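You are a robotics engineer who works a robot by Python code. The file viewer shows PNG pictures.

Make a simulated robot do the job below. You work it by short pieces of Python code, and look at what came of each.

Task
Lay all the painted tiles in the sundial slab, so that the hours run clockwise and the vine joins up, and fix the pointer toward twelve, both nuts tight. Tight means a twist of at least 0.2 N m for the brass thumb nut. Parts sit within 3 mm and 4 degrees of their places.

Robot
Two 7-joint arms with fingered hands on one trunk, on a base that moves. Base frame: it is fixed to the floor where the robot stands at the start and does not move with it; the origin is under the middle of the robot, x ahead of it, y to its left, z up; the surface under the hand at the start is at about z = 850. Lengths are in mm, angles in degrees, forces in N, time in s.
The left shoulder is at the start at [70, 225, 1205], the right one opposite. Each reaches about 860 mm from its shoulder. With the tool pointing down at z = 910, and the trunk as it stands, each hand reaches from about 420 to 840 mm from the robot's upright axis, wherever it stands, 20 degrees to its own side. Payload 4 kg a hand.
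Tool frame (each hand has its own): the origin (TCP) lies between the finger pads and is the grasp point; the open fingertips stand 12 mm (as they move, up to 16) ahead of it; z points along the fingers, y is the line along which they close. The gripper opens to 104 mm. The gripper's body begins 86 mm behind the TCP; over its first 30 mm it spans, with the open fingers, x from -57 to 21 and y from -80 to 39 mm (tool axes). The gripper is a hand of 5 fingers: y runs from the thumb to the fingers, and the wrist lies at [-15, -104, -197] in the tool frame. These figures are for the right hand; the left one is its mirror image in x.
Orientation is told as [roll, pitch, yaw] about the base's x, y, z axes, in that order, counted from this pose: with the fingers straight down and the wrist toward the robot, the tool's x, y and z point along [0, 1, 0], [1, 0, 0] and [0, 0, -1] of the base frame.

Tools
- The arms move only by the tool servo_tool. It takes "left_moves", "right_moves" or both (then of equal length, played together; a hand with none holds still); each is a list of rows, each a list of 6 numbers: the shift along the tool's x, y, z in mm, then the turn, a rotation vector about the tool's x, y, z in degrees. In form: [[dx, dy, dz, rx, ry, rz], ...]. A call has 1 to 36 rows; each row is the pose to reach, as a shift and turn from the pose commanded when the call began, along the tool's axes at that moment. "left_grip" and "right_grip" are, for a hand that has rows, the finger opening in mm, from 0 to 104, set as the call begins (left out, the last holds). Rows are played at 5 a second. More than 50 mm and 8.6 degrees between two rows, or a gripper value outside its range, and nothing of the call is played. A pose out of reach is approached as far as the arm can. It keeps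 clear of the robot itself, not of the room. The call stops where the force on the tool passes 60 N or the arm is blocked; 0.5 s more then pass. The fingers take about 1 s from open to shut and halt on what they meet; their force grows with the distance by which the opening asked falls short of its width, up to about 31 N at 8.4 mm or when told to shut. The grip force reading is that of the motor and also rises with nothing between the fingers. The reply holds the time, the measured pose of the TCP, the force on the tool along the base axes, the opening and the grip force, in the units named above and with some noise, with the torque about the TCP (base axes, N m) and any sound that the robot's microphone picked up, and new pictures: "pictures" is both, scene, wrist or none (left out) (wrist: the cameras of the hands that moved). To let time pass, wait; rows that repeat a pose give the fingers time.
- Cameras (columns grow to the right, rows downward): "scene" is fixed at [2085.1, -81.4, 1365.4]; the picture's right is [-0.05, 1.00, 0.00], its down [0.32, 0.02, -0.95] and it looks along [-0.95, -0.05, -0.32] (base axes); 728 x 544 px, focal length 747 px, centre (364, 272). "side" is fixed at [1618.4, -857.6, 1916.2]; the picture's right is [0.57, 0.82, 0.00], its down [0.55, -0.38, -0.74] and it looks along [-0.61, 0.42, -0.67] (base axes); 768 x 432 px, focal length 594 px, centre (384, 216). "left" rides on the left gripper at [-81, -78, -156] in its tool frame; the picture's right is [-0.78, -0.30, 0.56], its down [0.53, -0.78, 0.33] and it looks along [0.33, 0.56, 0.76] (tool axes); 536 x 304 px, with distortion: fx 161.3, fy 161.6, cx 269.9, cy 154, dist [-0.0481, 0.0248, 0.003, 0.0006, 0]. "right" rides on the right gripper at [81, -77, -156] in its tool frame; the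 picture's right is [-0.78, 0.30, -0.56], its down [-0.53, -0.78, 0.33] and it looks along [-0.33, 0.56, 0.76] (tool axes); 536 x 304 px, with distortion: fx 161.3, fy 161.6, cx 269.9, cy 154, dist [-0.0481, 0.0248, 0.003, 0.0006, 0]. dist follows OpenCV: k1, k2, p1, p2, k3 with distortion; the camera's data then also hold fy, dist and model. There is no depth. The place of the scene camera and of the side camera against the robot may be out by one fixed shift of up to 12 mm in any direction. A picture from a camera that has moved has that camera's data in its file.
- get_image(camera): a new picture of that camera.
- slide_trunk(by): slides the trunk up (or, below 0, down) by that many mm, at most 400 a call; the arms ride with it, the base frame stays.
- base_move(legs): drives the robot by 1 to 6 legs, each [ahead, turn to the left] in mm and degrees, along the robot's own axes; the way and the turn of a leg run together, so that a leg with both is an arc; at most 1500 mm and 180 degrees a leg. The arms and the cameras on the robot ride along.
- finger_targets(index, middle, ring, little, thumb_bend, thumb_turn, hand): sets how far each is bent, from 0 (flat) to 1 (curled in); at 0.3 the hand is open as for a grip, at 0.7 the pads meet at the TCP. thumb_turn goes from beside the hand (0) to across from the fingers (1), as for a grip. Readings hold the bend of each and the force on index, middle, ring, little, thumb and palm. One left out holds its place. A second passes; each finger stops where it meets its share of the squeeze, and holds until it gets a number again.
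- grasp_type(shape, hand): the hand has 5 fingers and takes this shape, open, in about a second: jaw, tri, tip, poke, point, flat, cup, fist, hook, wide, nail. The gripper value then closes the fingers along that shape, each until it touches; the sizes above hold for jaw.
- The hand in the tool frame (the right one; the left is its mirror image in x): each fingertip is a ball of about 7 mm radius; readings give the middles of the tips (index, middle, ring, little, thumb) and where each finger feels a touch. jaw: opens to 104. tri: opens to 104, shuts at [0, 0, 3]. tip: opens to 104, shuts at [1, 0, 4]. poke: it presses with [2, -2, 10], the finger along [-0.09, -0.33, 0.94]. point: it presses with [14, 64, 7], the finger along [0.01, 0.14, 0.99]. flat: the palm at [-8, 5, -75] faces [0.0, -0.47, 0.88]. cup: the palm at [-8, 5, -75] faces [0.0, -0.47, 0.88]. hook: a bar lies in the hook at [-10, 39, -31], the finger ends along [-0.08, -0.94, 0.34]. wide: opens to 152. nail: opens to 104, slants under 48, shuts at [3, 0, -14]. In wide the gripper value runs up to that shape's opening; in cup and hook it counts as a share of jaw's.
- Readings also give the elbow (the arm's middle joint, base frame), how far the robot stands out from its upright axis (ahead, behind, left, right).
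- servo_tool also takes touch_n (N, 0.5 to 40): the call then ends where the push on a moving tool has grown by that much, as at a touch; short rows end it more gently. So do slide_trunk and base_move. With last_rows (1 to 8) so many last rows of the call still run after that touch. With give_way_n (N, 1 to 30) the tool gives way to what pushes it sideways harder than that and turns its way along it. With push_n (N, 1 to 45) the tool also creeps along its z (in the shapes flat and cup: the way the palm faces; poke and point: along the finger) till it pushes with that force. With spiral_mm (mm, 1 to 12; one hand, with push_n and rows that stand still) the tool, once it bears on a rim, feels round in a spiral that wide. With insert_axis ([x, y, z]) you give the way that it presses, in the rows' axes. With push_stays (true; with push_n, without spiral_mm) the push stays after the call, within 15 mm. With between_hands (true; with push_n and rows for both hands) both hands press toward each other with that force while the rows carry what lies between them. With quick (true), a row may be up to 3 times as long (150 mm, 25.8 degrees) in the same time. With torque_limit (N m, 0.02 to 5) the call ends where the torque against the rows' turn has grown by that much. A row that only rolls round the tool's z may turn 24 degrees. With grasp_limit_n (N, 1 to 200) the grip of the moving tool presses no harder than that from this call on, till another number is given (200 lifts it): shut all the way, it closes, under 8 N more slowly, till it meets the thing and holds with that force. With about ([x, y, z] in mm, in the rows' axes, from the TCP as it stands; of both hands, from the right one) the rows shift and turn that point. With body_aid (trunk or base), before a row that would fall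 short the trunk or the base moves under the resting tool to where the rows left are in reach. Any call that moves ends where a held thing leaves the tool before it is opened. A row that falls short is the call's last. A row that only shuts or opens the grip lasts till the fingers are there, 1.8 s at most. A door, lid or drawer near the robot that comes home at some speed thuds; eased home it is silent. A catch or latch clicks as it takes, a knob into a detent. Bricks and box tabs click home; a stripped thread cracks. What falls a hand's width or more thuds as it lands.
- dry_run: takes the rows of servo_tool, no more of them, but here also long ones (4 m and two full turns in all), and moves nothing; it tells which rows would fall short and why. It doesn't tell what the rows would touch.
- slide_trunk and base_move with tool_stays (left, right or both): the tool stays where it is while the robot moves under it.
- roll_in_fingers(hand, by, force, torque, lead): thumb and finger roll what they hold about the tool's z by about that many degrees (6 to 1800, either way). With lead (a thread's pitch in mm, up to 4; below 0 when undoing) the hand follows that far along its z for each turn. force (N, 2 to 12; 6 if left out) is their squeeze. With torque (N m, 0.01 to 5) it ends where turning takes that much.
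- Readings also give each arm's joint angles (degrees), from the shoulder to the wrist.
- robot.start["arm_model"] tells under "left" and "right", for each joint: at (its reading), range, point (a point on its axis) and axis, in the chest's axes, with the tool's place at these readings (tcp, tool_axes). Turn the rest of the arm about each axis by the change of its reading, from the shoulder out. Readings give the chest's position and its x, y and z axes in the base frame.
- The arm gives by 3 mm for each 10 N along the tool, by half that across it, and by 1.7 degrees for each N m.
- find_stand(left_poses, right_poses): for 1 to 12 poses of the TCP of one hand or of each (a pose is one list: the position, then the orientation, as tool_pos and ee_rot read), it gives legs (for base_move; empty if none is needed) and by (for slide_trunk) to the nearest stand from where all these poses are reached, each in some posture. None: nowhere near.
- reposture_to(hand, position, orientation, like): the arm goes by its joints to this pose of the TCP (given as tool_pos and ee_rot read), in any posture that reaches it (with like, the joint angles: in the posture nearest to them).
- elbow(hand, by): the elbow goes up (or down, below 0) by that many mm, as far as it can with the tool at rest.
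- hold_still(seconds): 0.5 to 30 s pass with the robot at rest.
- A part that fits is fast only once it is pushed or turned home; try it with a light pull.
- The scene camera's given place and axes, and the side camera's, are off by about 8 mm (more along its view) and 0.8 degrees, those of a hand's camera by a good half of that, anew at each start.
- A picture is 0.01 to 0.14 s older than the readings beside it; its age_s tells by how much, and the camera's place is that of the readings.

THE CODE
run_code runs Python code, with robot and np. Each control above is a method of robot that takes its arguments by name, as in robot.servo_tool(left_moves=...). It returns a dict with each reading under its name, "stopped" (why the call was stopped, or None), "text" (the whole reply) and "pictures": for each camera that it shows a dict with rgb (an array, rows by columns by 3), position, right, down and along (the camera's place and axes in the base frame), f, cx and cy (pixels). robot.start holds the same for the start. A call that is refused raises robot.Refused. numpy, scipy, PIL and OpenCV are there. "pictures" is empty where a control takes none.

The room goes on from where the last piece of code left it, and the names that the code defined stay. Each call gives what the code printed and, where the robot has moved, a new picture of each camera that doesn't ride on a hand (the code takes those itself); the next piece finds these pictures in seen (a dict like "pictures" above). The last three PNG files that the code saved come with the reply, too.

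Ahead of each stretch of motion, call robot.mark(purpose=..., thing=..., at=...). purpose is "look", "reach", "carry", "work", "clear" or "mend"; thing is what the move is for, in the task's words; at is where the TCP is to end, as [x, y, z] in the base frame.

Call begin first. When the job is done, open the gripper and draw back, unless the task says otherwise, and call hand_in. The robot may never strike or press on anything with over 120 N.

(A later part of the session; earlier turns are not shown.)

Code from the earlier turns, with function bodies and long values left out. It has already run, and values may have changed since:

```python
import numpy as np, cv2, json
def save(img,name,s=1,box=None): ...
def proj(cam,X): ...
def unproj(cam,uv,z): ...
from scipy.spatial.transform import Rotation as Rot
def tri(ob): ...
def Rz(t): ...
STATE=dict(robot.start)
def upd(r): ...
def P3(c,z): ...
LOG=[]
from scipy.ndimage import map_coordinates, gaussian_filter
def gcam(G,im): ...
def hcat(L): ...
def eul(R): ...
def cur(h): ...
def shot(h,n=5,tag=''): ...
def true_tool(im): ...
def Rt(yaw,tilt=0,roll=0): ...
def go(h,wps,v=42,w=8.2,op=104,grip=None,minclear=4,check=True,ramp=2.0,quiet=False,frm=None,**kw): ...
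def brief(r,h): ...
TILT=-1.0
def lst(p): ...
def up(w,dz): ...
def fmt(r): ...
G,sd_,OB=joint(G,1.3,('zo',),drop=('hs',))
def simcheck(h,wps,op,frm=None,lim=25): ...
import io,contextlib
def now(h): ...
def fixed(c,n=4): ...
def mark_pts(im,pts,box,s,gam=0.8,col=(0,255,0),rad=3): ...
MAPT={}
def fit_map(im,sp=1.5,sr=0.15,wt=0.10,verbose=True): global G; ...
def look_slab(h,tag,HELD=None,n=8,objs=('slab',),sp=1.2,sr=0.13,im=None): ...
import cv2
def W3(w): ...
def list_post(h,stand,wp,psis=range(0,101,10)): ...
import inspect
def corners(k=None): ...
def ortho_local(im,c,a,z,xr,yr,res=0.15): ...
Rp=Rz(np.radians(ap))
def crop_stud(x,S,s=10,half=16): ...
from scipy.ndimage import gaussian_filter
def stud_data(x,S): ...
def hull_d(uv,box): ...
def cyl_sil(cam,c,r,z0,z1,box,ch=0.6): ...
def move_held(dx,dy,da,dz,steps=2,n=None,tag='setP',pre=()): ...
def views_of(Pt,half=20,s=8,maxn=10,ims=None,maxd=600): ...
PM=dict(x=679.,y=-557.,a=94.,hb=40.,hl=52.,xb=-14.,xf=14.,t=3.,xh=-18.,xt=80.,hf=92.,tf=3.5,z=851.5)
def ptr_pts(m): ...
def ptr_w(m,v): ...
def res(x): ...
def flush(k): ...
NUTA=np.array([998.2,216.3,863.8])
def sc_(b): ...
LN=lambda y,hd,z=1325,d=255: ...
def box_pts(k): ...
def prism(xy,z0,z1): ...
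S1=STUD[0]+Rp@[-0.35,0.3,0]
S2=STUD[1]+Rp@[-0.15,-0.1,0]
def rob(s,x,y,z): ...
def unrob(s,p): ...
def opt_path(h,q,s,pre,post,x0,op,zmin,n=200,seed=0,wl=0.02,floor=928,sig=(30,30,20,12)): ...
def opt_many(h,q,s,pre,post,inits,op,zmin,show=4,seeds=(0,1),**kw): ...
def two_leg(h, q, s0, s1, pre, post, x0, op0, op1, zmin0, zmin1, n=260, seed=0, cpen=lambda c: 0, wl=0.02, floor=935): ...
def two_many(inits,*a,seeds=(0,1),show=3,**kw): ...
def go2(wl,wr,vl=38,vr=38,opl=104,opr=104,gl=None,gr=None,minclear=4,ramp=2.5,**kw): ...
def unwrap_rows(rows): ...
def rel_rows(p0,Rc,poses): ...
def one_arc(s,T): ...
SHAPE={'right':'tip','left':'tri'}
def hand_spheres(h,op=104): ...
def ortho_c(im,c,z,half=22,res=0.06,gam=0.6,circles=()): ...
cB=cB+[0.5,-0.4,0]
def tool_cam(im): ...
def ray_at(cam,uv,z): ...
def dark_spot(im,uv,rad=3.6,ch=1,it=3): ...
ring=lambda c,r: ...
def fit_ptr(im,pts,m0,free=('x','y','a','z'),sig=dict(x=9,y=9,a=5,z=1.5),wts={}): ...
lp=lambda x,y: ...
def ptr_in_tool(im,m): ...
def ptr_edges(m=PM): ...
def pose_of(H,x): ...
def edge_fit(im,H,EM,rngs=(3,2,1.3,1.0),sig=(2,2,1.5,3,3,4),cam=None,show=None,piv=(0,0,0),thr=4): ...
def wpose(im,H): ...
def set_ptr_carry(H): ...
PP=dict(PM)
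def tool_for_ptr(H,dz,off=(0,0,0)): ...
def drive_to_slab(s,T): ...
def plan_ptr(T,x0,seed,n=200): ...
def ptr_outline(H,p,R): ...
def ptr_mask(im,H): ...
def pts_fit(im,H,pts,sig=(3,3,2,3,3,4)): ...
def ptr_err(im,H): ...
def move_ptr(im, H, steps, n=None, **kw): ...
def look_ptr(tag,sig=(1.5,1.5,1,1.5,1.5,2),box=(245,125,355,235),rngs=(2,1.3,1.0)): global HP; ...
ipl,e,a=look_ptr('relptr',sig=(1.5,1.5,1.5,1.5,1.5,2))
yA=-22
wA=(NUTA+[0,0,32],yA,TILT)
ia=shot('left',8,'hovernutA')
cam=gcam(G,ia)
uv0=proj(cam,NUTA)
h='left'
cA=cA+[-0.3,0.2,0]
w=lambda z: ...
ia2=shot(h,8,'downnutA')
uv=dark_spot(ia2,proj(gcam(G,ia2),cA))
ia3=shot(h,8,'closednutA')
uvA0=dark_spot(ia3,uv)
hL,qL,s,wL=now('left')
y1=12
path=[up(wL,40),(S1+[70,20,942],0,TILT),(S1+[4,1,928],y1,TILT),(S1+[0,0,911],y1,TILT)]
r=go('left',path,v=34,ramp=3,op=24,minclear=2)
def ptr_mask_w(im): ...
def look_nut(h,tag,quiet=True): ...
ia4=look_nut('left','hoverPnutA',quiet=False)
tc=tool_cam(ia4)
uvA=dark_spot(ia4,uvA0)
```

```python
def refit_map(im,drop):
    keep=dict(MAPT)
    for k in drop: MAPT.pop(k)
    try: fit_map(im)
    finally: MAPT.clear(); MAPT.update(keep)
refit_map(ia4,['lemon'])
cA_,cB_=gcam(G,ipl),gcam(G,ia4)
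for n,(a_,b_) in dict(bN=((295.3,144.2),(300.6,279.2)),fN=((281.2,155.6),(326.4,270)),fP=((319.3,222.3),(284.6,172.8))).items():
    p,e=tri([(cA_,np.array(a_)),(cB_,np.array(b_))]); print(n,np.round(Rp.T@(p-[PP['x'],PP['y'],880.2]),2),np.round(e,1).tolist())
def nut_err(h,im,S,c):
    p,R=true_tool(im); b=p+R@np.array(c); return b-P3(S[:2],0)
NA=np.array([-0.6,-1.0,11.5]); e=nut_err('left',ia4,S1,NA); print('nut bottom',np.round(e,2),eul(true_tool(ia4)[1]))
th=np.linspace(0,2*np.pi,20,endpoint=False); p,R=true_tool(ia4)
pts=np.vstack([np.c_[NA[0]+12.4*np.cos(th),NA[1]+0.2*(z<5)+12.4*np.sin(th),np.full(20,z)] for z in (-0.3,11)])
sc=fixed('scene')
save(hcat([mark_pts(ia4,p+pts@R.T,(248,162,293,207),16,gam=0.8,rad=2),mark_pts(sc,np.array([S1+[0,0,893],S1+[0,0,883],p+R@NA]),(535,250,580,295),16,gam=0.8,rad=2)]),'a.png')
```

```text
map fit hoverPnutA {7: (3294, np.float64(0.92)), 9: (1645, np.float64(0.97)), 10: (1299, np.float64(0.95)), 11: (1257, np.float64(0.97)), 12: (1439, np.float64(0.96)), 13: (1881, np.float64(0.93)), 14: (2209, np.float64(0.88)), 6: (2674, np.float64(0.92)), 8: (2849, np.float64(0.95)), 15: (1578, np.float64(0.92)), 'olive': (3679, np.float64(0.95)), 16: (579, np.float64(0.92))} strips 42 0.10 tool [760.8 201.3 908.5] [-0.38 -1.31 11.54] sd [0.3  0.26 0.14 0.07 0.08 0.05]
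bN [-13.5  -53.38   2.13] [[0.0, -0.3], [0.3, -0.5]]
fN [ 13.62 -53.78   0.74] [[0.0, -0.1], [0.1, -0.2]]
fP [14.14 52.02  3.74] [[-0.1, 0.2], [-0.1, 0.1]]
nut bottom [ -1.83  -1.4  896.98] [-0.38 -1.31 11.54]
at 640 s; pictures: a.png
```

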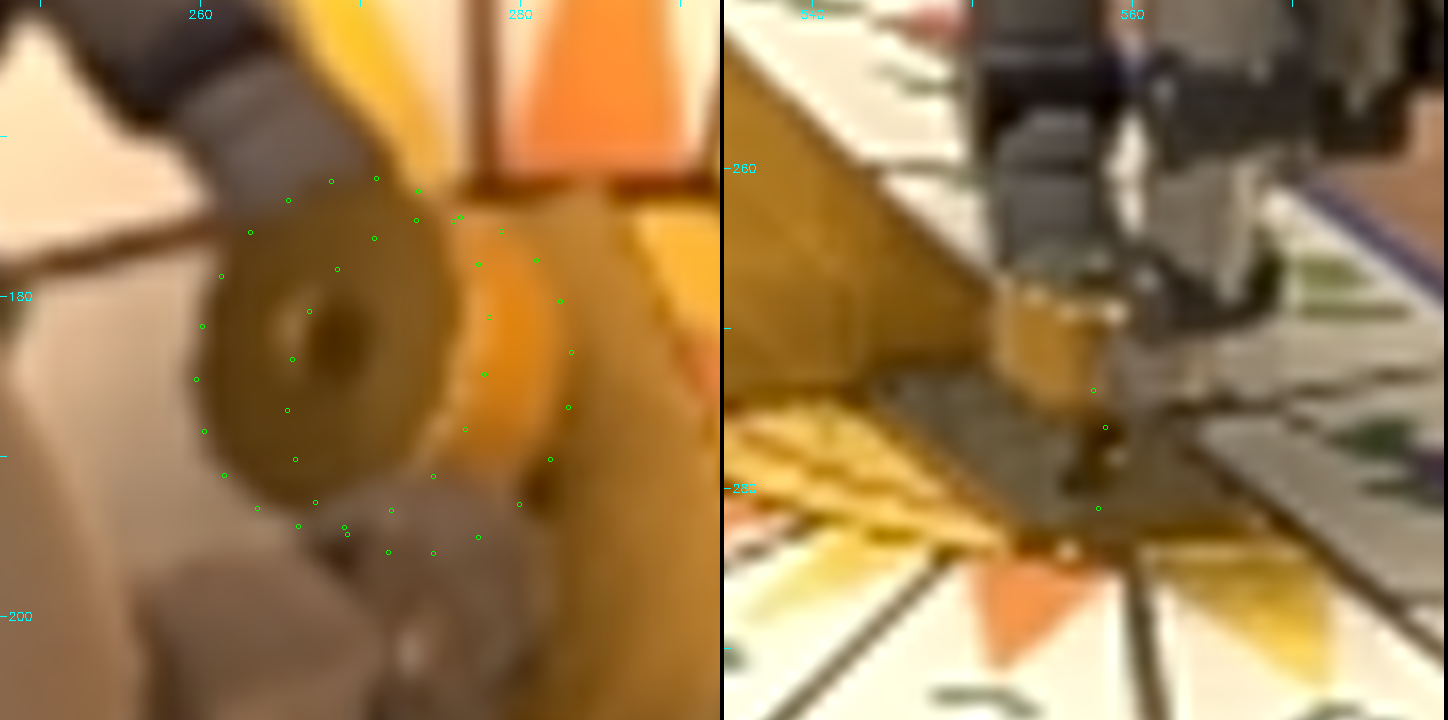

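```python
NA=np.array([-0.3,-0.9,11.4]); NUT={'left':NA}
def move_w(h,im,steps,n=None,**kw):
    # steps: world (dx,dy,dz[,dyaw]) of the nut's bottom centre
    p,R=true_tool(im); rows=[]; c=NUT[h]
    for s_ in steps:
        dR=Rz(np.radians(s_[3] if len(s_)>3 else 0)); o=p+R@c; p2=o+np.array(s_[:3],float)+dR@(p-o)
        rows.append([float(v) for v in np.r_[R.T@(p2-p),np.degrees(Rot.from_matrix(R.T@dR@R).as_rotvec())]])
    if n: kw['touch_n']=n
    r=upd(robot.servo_tool(**{h+'_moves':rows},**kw)); brief(r,h); print('   M',r[h+'_moment'],r.get(h+'_touch')); return r
def nut_look(h,tag,S,drop=()):
    keep=dict(MAPT)
    for k in drop: MAPT.pop(k)
    try: im=look_nut(h,tag)
    finally: MAPT.clear(); MAPT.update(keep)
    tc=tool_cam(im); uv=dark_spot(im,proj(tc,NUT[h]-[0,0,12.3])); e=nut_err(h,im,S,NUT[h]); print('bore px',np.round(uv,2),'nut bottom',np.round(e,2))
    u,v=int(uv[0]),int(uv[1]); sc=fixed('scene'); us,vs=proj(gcam(G,sc),S+[0,0,893]); us,vs=int(us),int(vs)
    save(hcat([mark_pts(im,np.array([S+[0,0,893]]),(u-22,v-22,u+22,v+22),16,gam=0.8,rad=2),mark_pts(sc,np.array([S+[0,0,893],S+[0,0,883]]),(us-22,vs-26,us+22,vs+18),16,gam=0.8,rad=2)]),'a.png'); return im,e
e=nut_err('left',ia4,S1,NA); print(e)
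r=move_w('left',ia4,[(-e[0]*.7,-e[1]*.7,-0.5),(-e[0],-e[1],-1.2)]+[(-e[0],-e[1],-z) for z in (2.2,3.2,4.2,5.2,6.2,7.2,8.2)],n=2.0)
ia5,e=nut_look('left','setPnutA',S1,drop=['lemon'])
```

```text
[ -1.79176232  -1.09081137 897.07762525]
t 641.2 stopped in row 6 (left hand): the force on the tool changed by as much as was asked; the c | [764.4 204.9 907.1] yaw 11.6 read [763.9, 203.5, 904.7] F [-1.6, -0.4, -0.6] gap 22.6 ff [6.2, 0.0, 7.0] q [ 45  88 -93 121  21 -71 130] elb [ 677  434 1301] ['stops so far: 1']
   M [-0.02, 0.03, 0.03] [[-1.0, 11.6, 3.2], None, None, None, [-1.0, -12.0, 2.0]]
strips 44 0.09 tool [762.9 203.4 906.1] [-0.38 -1.24 11.45] sd [0.29 0.26 0.14 0.06 0.08 0.05]
bore px [269.08 183.02] nut bottom [2.7000e-01 1.0200e+00 8.9473e+02]
at 641 s; pictures: scene, side, a.png
```

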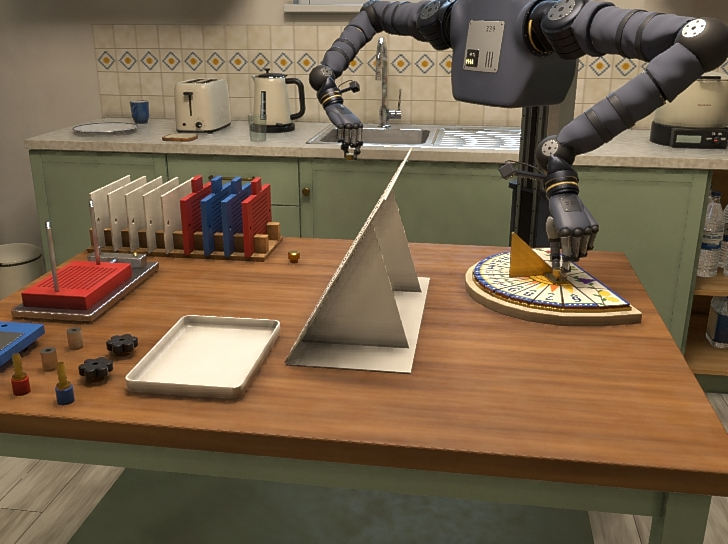

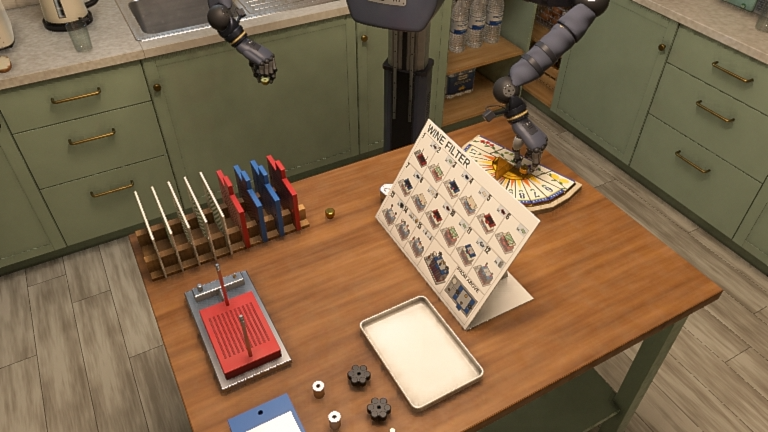

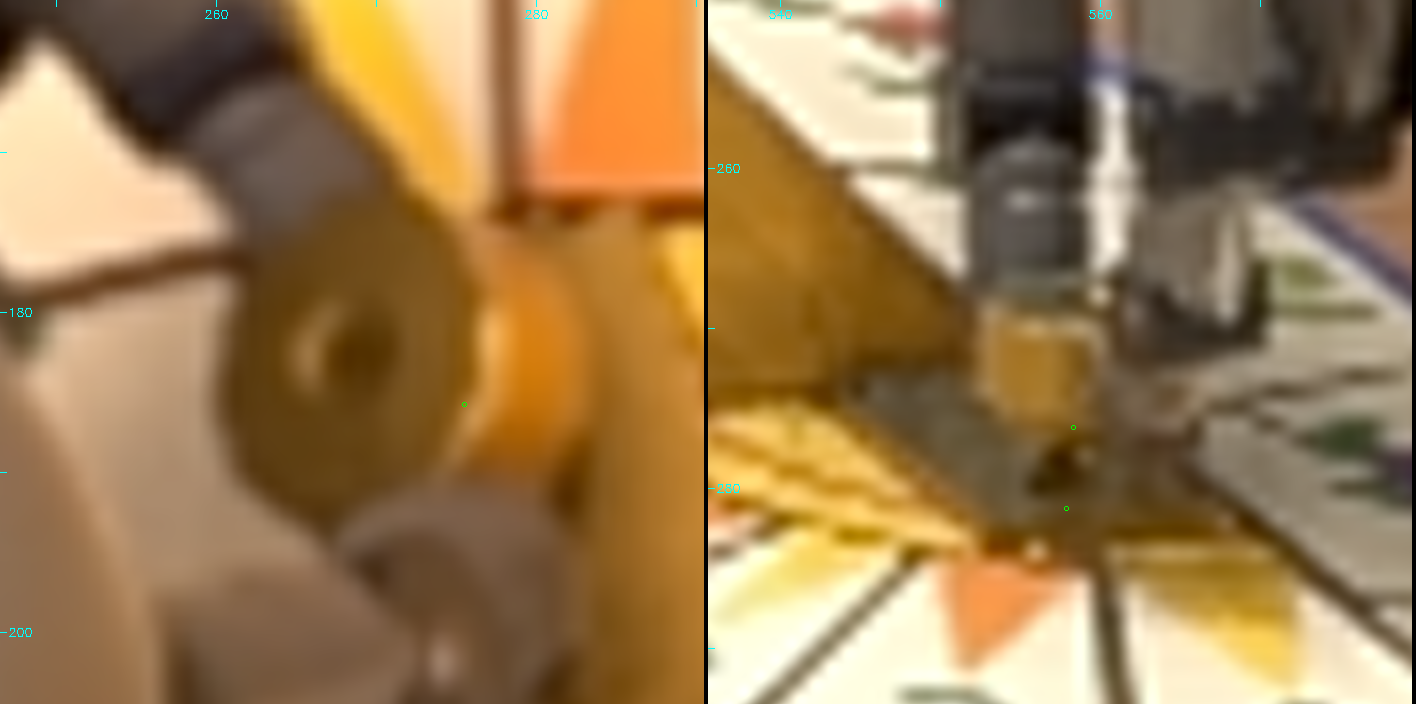

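```python
robot.mark(purpose='work',thing='brass thumb nut',at=lst(S1+[0,0,895]))
r=move_w('left',ia5,[(-0.4,-0.8,0)]*5,push_n=3)
print([l for l in r['text'].split('\n') if not l.startswith(('left_','right_','chest','trunk','stands','robot'))], r.get('left_mean force'))
ia6,e=nut_look('left','seatnutA',S1,drop=['lemon'])
```

```text
t 642.5  | [763.2 203.9 902.2] yaw 11.6 read [763.0, 202.7, 902.2] F [-1.4, 0.1, 1.6] gap 22.3 ff [6.5, 0.0, 7.7] q [ 44  87 -93 121  20 -71 130] elb [ 678  432 1297] ['stops so far: 1']
   M [-0.01, 0.0, 0.0] [[-0.5, 11.0, 3.3], None, None, None, [0.2, -12.4, 1.5]]
['t: 642.5', "left joints allow a turn about the tool's z of: [360.0, -70.0]", 'stops so far: 1'] [-0.93, -0.27, -0.15]
strips 42 0.10 tool [762.5 202.4 902.3] [-0.41 -1.27 11.44] sd [0.29 0.25 0.14 0.06 0.08 0.05]
bore px [268.53 183.27] nut bottom [-9.0000e-02  3.0000e-02  8.9085e+02]
at 643 s; pictures: scene, side, a.png
```

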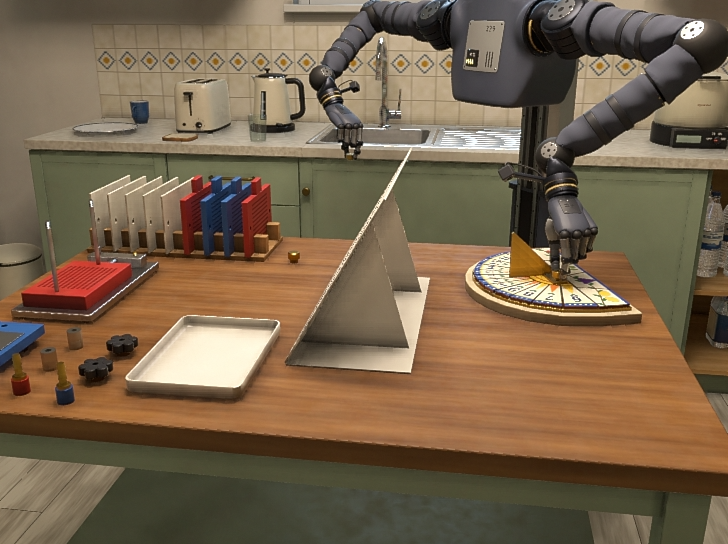

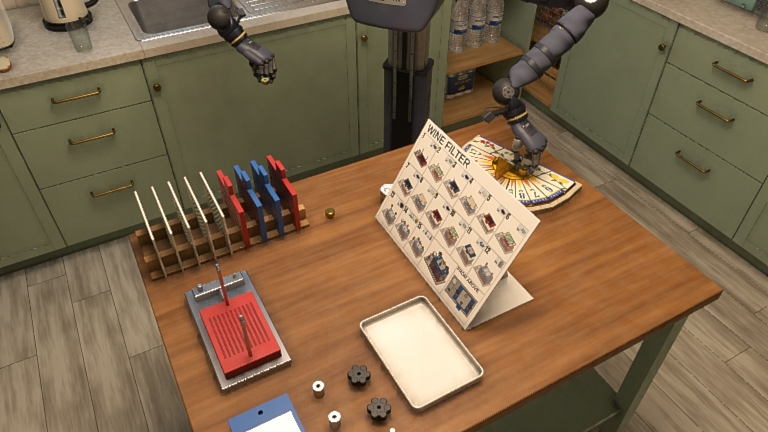

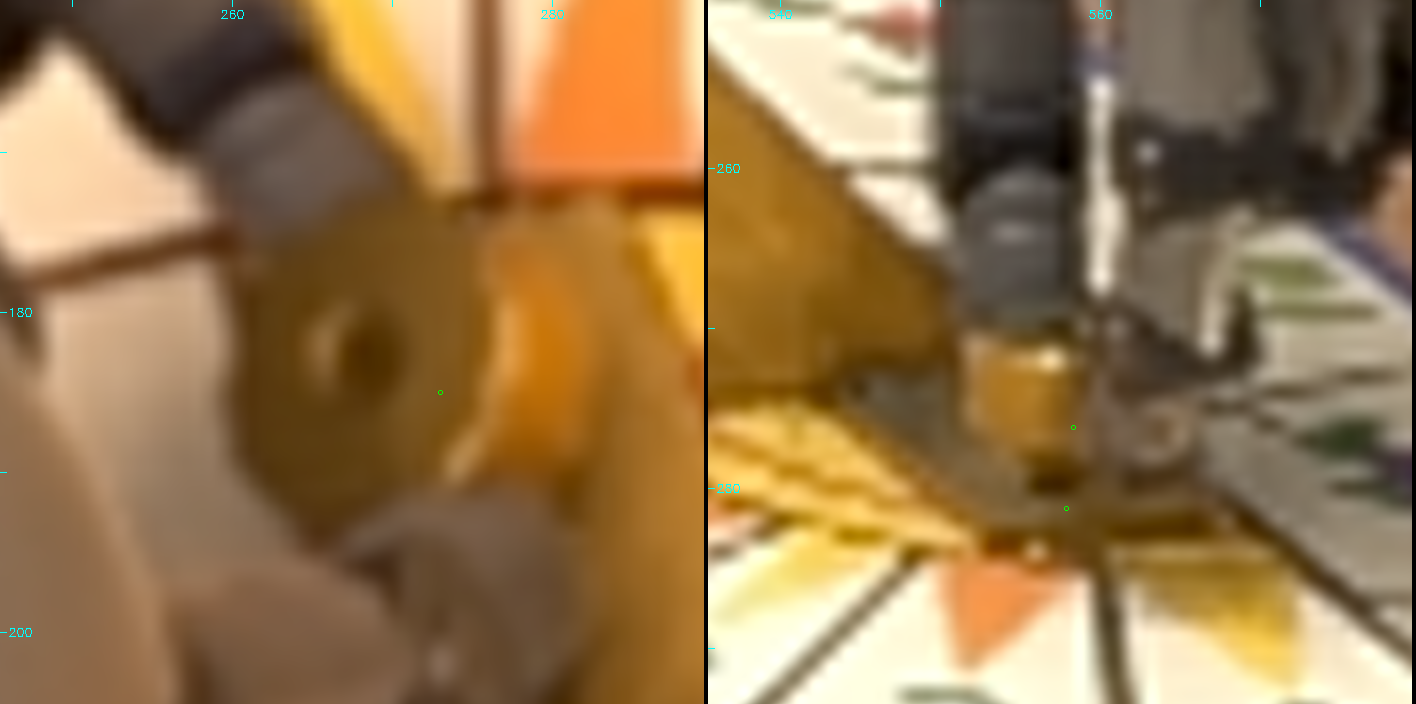

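```python
def extra(r): return [l for l in r['text'].split('\n') if not l.startswith(('left_','right_','chest','trunk','stands','robot x'))]
r=upd(robot.roll_in_fingers(hand='left',by=360,force=6,torque=0.3,lead=1.0)); brief(r,'left'); print(extra(r)); print(r['left_fingertips'],r.get('left_touch'))
ia7,e=nut_look('left','roll1A',S1,drop=['lemon'])
```

```text
t 665.0  | [763.9 203.3 900.4] yaw 11.7 read [764.3, 203.1, 899.4] F [0.2, 0.4, 0.3] gap 31.3 ff [0.0, 0.0, 0.1] q [ 44  87 -93 120  20 -71 130] elb [ 678  433 1297] ['stops so far: 1', 'fingers rolled: 360.0', 'strokes: 11']
['t: 665.0', 'stops so far: 1', 'fingers rolled: 360.0', 'strokes: 11']
[[-1.3, 19.8, 3.7], [8.3, -2.8, -50.8], [25.4, -4.9, -59.2], [36.2, -6.5, -65.7], [-1.1, -22.0, 1.8]] None
strips 43 0.10 tool [763.3 202.7 900.3] [-0.4  -1.28 11.47] sd [0.28 0.25 0.14 0.06 0.08 0.05]
bore px [268.51 183.54] nut bottom [7.1000e-01 2.7000e-01 8.8884e+02]
at 665 s; pictures: scene, side, a.png
```

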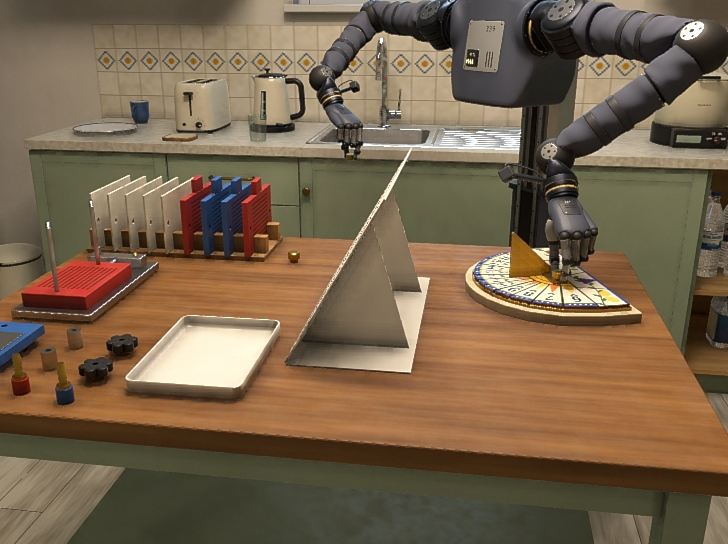

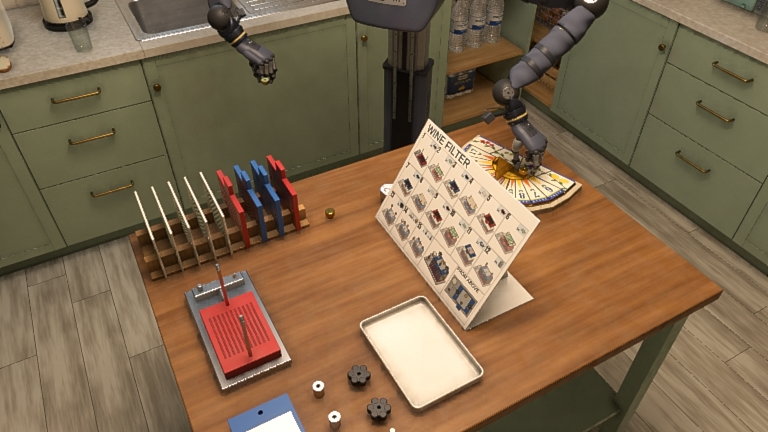

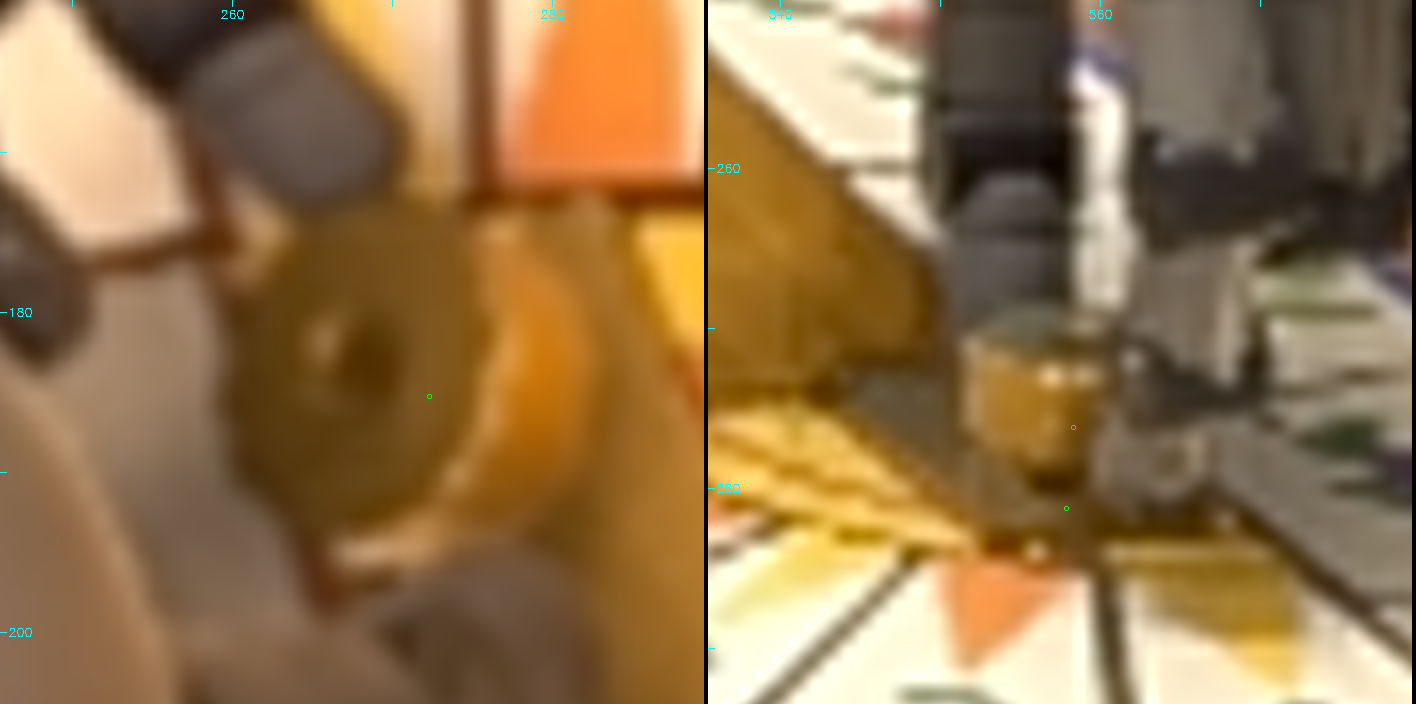

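```python
def nut_top_z(im,S,h):
    cam=gcam(G,im); uv=dark_spot(im,proj(tool_cam(im),NUT[h]-[0,0,12.3]))
    zs=np.arange(890,910,0.05); q=np.array(proj(cam,np.c_[np.full(len(zs),S[0]),np.full(len(zs),S[1]),zs])); d=np.linalg.norm(q-uv,axis=1); i=d.argmin(); return round(zs[i],2),round(d[i],2)
th=np.radians(np.arange(0,360,10))
def rim_z(im,S,h,z0,angs,rad=12.4):
    # top rim of the nut: strongest edge along the ring, for trial heights
    cam=gcam(G,im); I=gaussian_filter(np.sqrt(im['rgbf'])*16,(0.4,0.4,0)); out=[]; zs=np.arange(z0-4,z0+4,0.1); R=true_tool(im)[1]
    D=np.c_[np.cos(angs),np.sin(angs),0*angs]@R.T; D[:,2]=0
    for z in zs:
        f=[]
        for rr in (rad-0.9,rad+0.9):
            q=np.array(proj(cam,P3(S[:2],z)+rr*D)); f.append(np.stack([map_coordinates(I[...,c],[q[:,1],q[:,0]],order=3) for c in range(3)],-1))
        out.append(np.linalg.norm(f[0]-f[1],axis=1).mean())
    return round(zs[np.argmax(out)],2)
for x in (ia5,ia6,ia7): print(x['tag'],nut_top_z(x,S1,'left'),'far rim',rim_z(x,S1,'left',903,np.radians(np.arange(-20,50,5))),'near rim',rim_z(x,S1,'left',903,np.radians(np.arange(160,225,5)),11.6),'tool z',round(true_tool(x)[0][2],2))
```

```text
setPnutA (np.float64(906.85), np.float64(0.21)) far rim 906.9 near rim 906.2 tool z 906.14
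seatnutA (np.float64(902.4), np.float64(0.0)) far rim 902.6 near rim 904.5 tool z 902.26
roll1A (np.float64(901.1), np.float64(0.22)) far rim 902.0 near rim 903.5 tool z 900.25
at 665 s; pictures: none, as the robot has not moved
```

```python
r=upd(robot.roll_in_fingers(hand='left',by=1000,force=6,torque=0.3,lead=0.9)); brief(r,'left'); print(extra(r)); print(r['left_fingertips'],r.get('left_touch'),r['right_finger forces'])
ia8,e=nut_look('left','roll2A',S1,drop=['lemon']); print(nut_top_z(ia8,S1,'left'),rim_z(ia8,S1,'left',899,np.radians(np.arange(-20,50,5))))
```

```text
t 718.8 it turns too hard, or the strokes slip, at about 0.13 N m | [766.9 219.9 896.8] yaw -9.6 read [767.9, 220.4, 895.6] F [-0.1, -0.2, -0.7] gap 32.1 ff [0.0, 0.0, 0.0] q [ 40  94 -94 120   7 -53 121] elb [ 664  452 1324] ['stops so far: 1', 'fingers rolled: 689.0', 'strokes: 20']
['t: 718.8', 'stops so far: 1', 'fingers rolled: 689.0', 'strokes: 20', 'stopped: it turns too hard, or the strokes slip, at about 0.13 N m']
[[0.1, 22.9, 3.9], [7.5, -4.4, -47.6], [24.6, -7.5, -56.0], [35.5, -7.9, -62.4], [-0.2, -24.6, 2.9]] None [3.0, 0.1, 0.1, 0.0, 3.1, 0.1]
strips 17 0.06 tool [766.5 220.3 895.9] [ 0.61 -1.42 -9.8 ] sd [0.26 0.32 0.17 0.08 0.08 0.07]
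bore px [270.65 184.56] nut bottom [  3.84  18.37 884.47]
(np.float64(907.25), np.float64(12.83)) 898.2
at 719 s; pictures: scene, side, a.png
```

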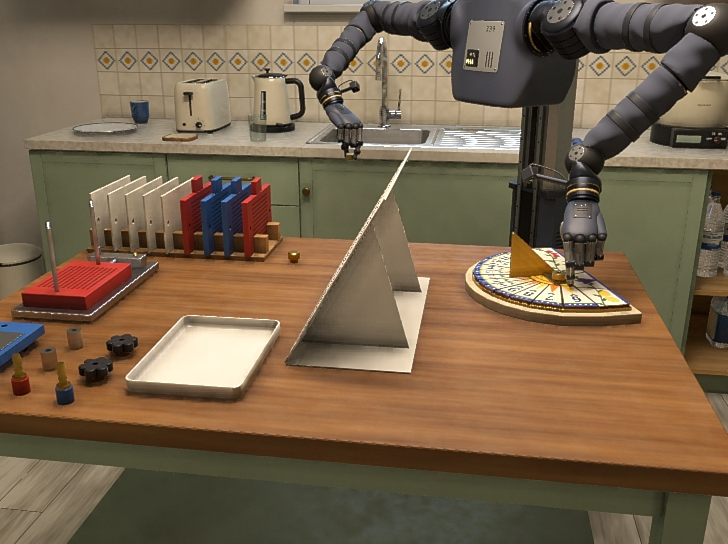

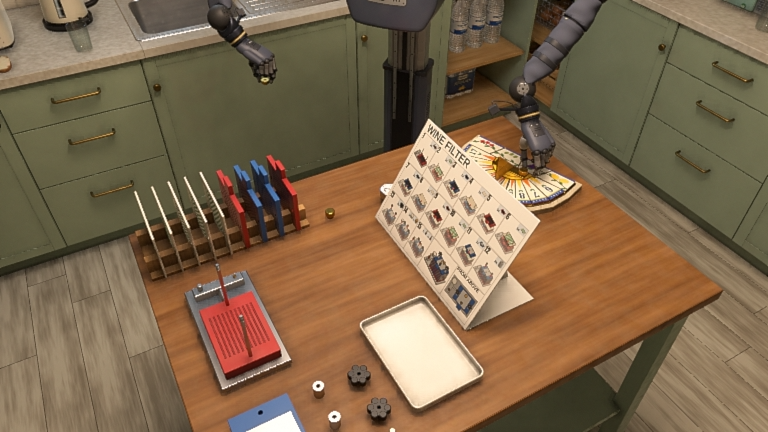

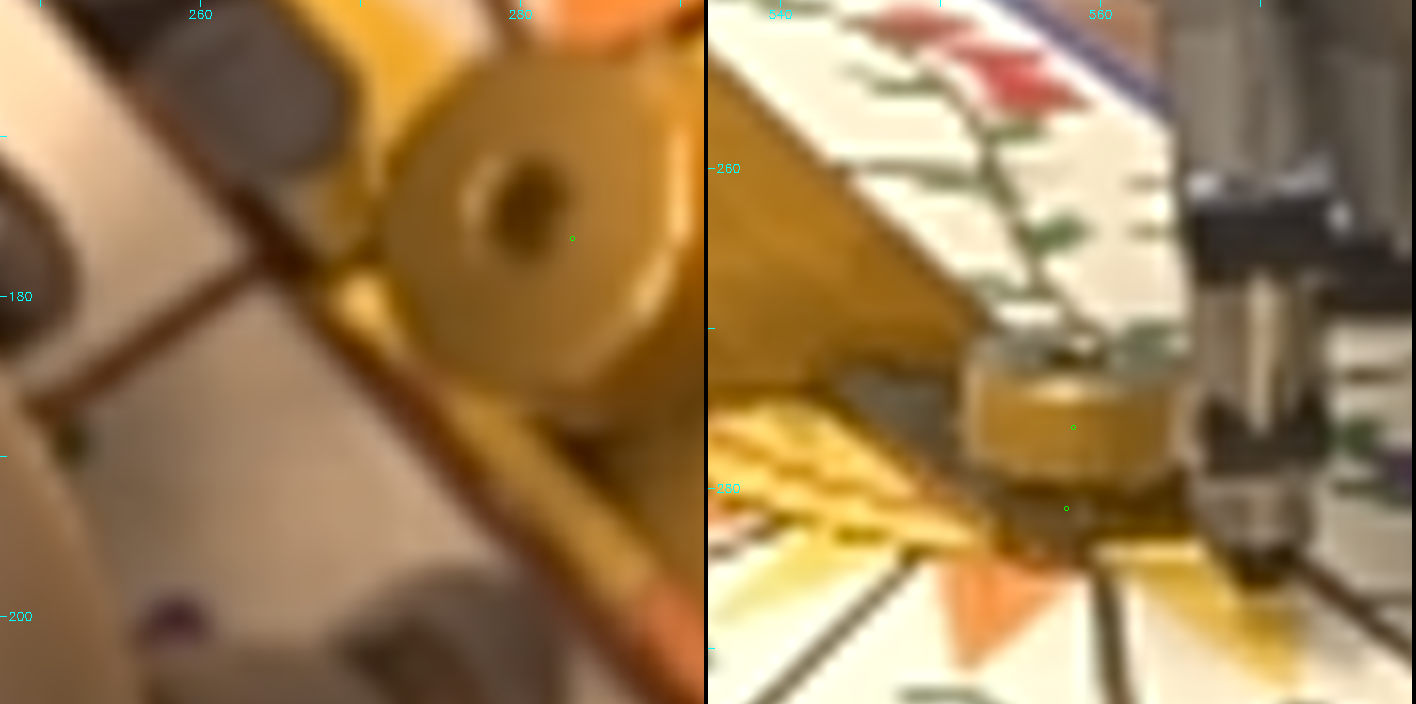

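```python
imr=shot('right',2,'chknutB'); tc=tool_cam(imr); uv=dark_spot(imr,(273,183.6)); print(uv,np.round(ray_at(tc,uv,-1.0),2))
print(STATE['right_finger forces'],STATE['right_touch'],STATE['right_fingertips'],STATE['right_finger_gap'],STATE['right_grip_force'])
sc=fixed('scene'); u,v=proj(gcam(G,sc),cur('right')[0]); u,v=int(u),int(v)
save(hcat([mark_pts(imr,np.array([cB]),(250,160,295,210),14,gam=0.55),mark_pts(sc,np.array([cur('right')[0]]),(u-20,v-25,u+20,v+15),17,gam=0.6)]),'b.png')
cam=gcam(G,ia8); uv=dark_spot(ia8,(280.5,174.7)); zs=np.arange(890,910,0.05); q=np.array(proj(cam,np.c_[np.full(len(zs),S1[0]),np.full(len(zs),S1[1]),zs])); d=np.linalg.norm(q-uv,axis=1); print(uv,zs[d.argmin()],d.min())
```

```text
[273.47663805 184.55890164] [-2.75  0.64 -1.  ]
[3.0, 0.1, 0.1, 0.0, 3.1, 0.1] [[-1.2, 11.1, 4.2], None, None, None, [-0.5, -12.4, 2.9]] [[0.8, 15.7, 4.2], [-8.5, -2.7, -56.7], [-24.9, -4.7, -62.2], [-36.6, -5.4, -67.9], [0.0, -18.1, 3.4]] 20.5 4.8
[280.38338891 174.78861431] 899.2499999999916 0.2168181023690256
at 719 s; pictures: b.png
```

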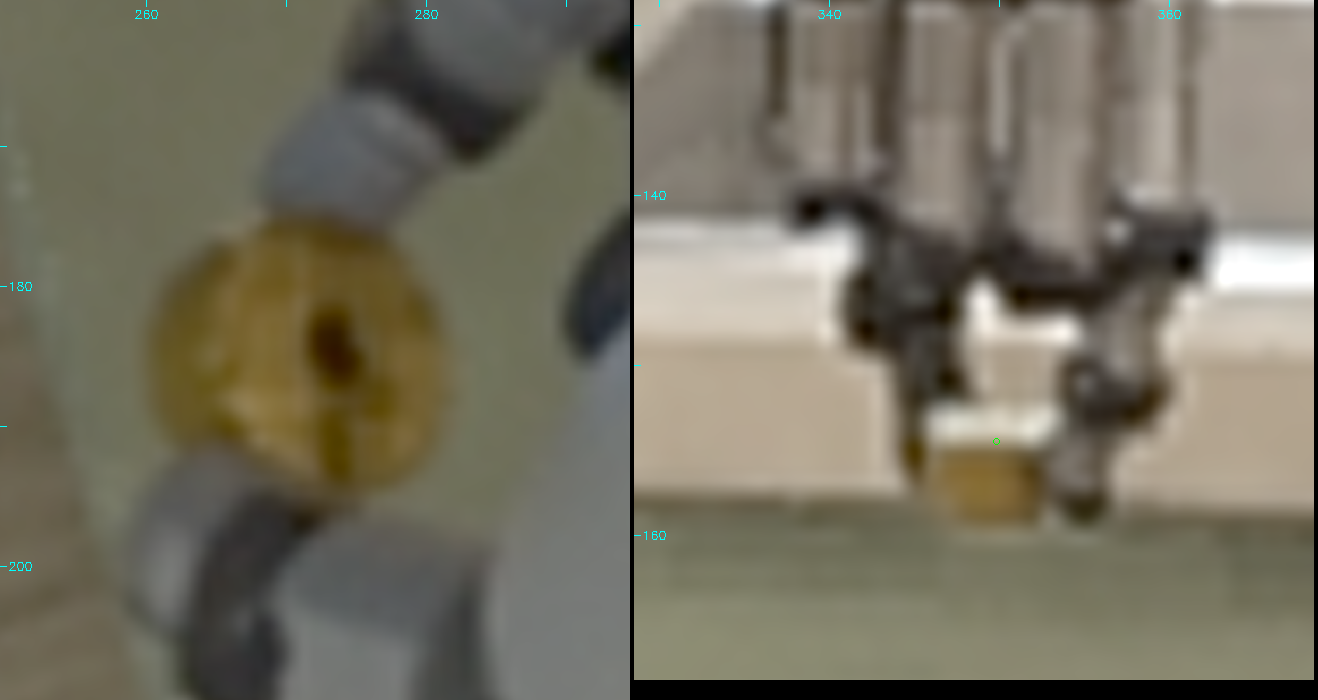

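```python
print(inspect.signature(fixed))
sc=fixed('scene'); sd=fixed('side')
def big(im,box,s=22,gam=0.7,gain=1.0):
    a=im['rgbf'][box[1]:box[3],box[0]:box[2]]; a=cv2.resize(a,None,fx=s,fy=s,interpolation=cv2.INTER_LANCZOS4); return np.clip(255*np.clip(gain*a/255,0,1)**gam,0,255).astype(np.uint8)
old=[x for x in LOG if isinstance(x,dict) and x.get('cam')=='scene']; print(len(old))
save(np.hstack([big(sc,(540,260,578,292),gam=0.6),big(sd,(505,156,543,188),gam=0.6)]),'a.png')
save(mark_pts(ia8,np.array([S1+[0,0,z] for z in (883,887.7,899.25)]),(240,140,350,290),7,gam=0.8,rad=2),'b.png')
```

```text
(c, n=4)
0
at 719 s; pictures: a.png, b.png
```

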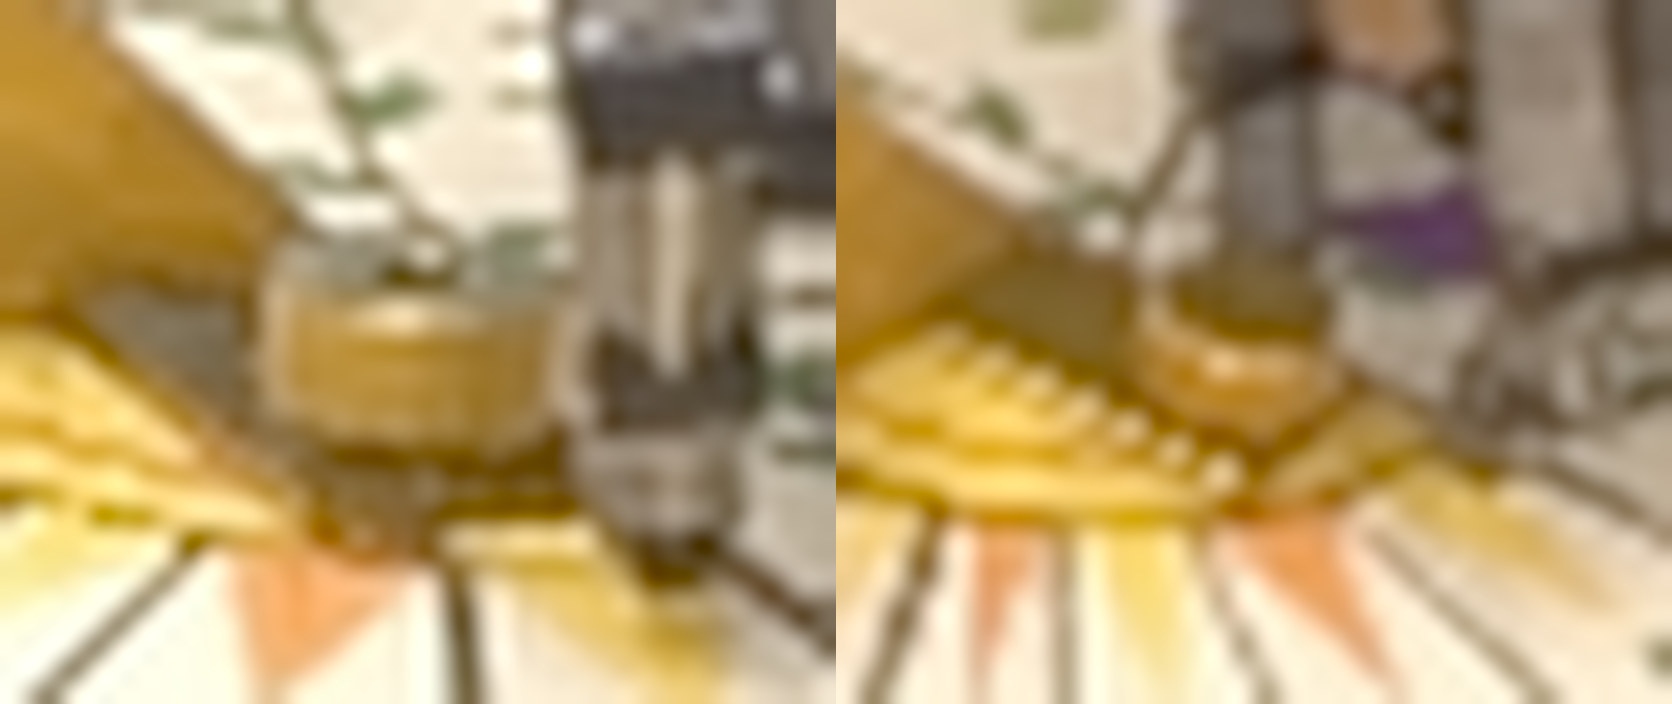

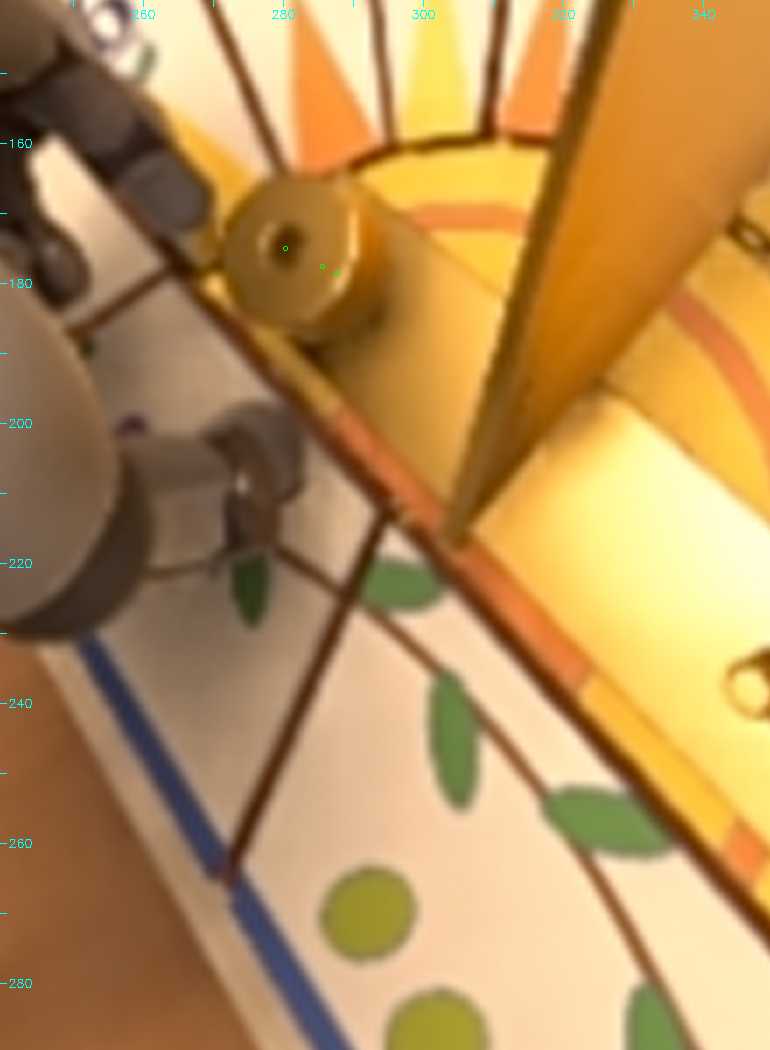

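```python
def plate_edge(im,xe,ys,z):
    cam=gcam(G,im); I=gaussian_filter(np.sqrt(im['rgbf'])*16,(0.4,0.4,0)); ds=np.arange(-4,4.01,0.1); acc=0
    for y in ys:
        q=np.array(proj(cam,np.array([ptr_w(PP,(xe+d,y,z)) for d in ds]))); acc=acc+np.stack([map_coordinates(I[...,c],[q[:,1],q[:,0]],order=3) for c in range(3)],-1)
    f=acc/len(ys); gr=np.linalg.norm(f[8:]-f[:-8],axis=1); dd=ds[4:-4]; pk=[(round(xe+dd[i],1),int(gr[i])) for i in range(1,len(dd)-1) if gr[i]>=gr[i-1] and gr[i]>gr[i+1] and gr[i]>6]; return pk
for x in (ipl,ia4,ia7,ia8):
    c=Rp.T@(gcam(G,x)['position']-[PP['x'],PP['y'],880.2]); print(x['tag'],np.round(c),'slope',round(c[0]/c[2],2))
    for nm,ys in (('+',np.arange(8,22,1.)),('-',np.arange(-22,-8,1.))):
        print('    ',nm,'back',plate_edge(x,-13.8,ys,2.8),'front',plate_edge(x,13.8,ys+(0 if nm=='+' else -14),2.8))
```

```text
relptr [-28.  94. 187.] slope -0.15
     + back [(np.float64(-15.1), 12), (np.float64(-13.0), 48)] front [(np.float64(12.4), 14), (np.float64(14.8), 30)]
     - back [(np.float64(-14.5), 11), (np.float64(-12.5), 22)] front [(np.float64(14.1), 6)]
hoverPnutA [ 77. -43. 176.] slope 0.44
     + back [] front [(np.float64(14.0), 12), (np.float64(15.6), 10)]
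     - back [(np.float64(-14.0), 20), (np.float64(-12.0), 6)] front [(np.float64(12.7), 12), (np.float64(14.4), 51), (np.float64(15.8), 50)]
roll1A [ 76. -40. 168.] slope 0.45
     + back [(np.float64(-17.3), 13), (np.float64(-13.2), 6)] front [(np.float64(14.1), 13), (np.float64(15.8), 16)]
     - back [(np.float64(-13.9), 25), (np.float64(-11.8), 7)] front [(np.float64(12.7), 13), (np.float64(14.3), 49), (np.float64(15.7), 50), (np.float64(17.3), 6)]
roll2A [ 27. -56. 162.] slope 0.16
     + back [(np.float64(-14.7), 14), (np.float64(-12.9), 11)] front [(np.float64(13.6), 13)]
     - back [(np.float64(-14.9), 8), (np.float64(-13.3), 38)] front [(np.float64(14.5), 56)]
at 719 s; pictures: none, as the robot has not moved
```

```python
PC={'left':np.array([-0.4,-1.0,0.]),'right':np.array([0.2,-0.6,0.])}
def pinch_wp(h,S,z,yaw,tilt=0.):
    R=Rt(yaw,tilt); return (P3(S[:2],z)-R@PC[h],yaw,tilt)
robot.mark(purpose='mend',thing='brass thumb nut',at=lst(S1+[0,0,899]))
w=pinch_wp('left',S1,899.0,-15); p,R=true_tool(ia8); print(np.round(R.T@(P3(S1[:2],p[2])-p),1))
mid=((p+w[0])/2+[0,0,1.0],-12.5,-0.6)
r=go('left',[mid,w],v=6,ramp=1.5,op=38,grip=38,frm=(p,R),minclear=-3,check=False,touch_n=3)
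def nut_state(h,tag,S,drop=('lemon',),box=22):
    keep=dict(MAPT)
    for k in drop: MAPT.pop(k)
    try: im=look_nut(h,tag)
    finally: MAPT.clear(); MAPT.update(keep)
    cam=gcam(G,im); p,R=true_tool(im); zs=np.arange(890,910,0.05); q=np.array(proj(cam,np.c_[np.full(len(zs),S[0]),np.full(len(zs),S[1]),zs]))
    uv=dark_spot(im,proj(cam,P3(S[:2],NZ[h]))); d=np.linalg.norm(q-uv,axis=1); NZ[h]=zs[d.argmin()]
    print('nut top %.2f (off %.2f)'%(NZ[h],d.min()),'stud in tool',np.round(R.T@(P3(S[:2],p[2])-p)-PC[h],2)[:2],'tool z %.2f'%p[2])
    u,v=int(uv[0]),int(uv[1]); sc=fixed('scene'); us,vs=proj(gcam(G,sc),S+[0,0,893]); us,vs=int(us),int(vs)
    save(hcat([mark_pts(im,np.array([P3(S[:2],NZ[h])]),(u-box,v-box,u+box,v+box),16*22//box,gam=0.8,rad=2),mark_pts(sc,np.array([S+[0,0,893],S+[0,0,883]]),(us-22,vs-26,us+22,vs+18),16,gam=0.8,rad=2)]),'a.png'); return im
NZ={'left':899.25}
ia9=nut_state('left','recA',S1); print(STATE['right_finger forces'],STATE['right_touch'])
```

```text
[-18.9  -1.3  -0.2]
rows 5 clear (7.8, 'ptr', 0.67) t 720.3  | [764.2 202.9 898.4] yaw -15.0 read [763.6, 202.2, 898.7] F [-0.1, 1.1, -0.2] gap 36.7 ff [0.1, 0.0, 1.2] q [ 40  93 -93 120   9 -49 115] elb [ 664  452 1324] ['stops so far: 1']
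strips 19 0.06 tool [763.4 202.3 898.2] [ 1.700e-01 -1.000e-02 -1.507e+01] sd [0.27 0.32 0.16 0.08 0.08 0.07]
nut top 895.00 (off 5.49) stud in tool [-0.34 -0.18] tool z 898.18
[2.9, 0.1, 0.0, 0.0, 3.1, 0.1] [[-0.7, 10.9, 3.8], None, None, None, [-1.1, -12.1, 2.8]]
at 720 s; pictures: scene, side, a.png
```

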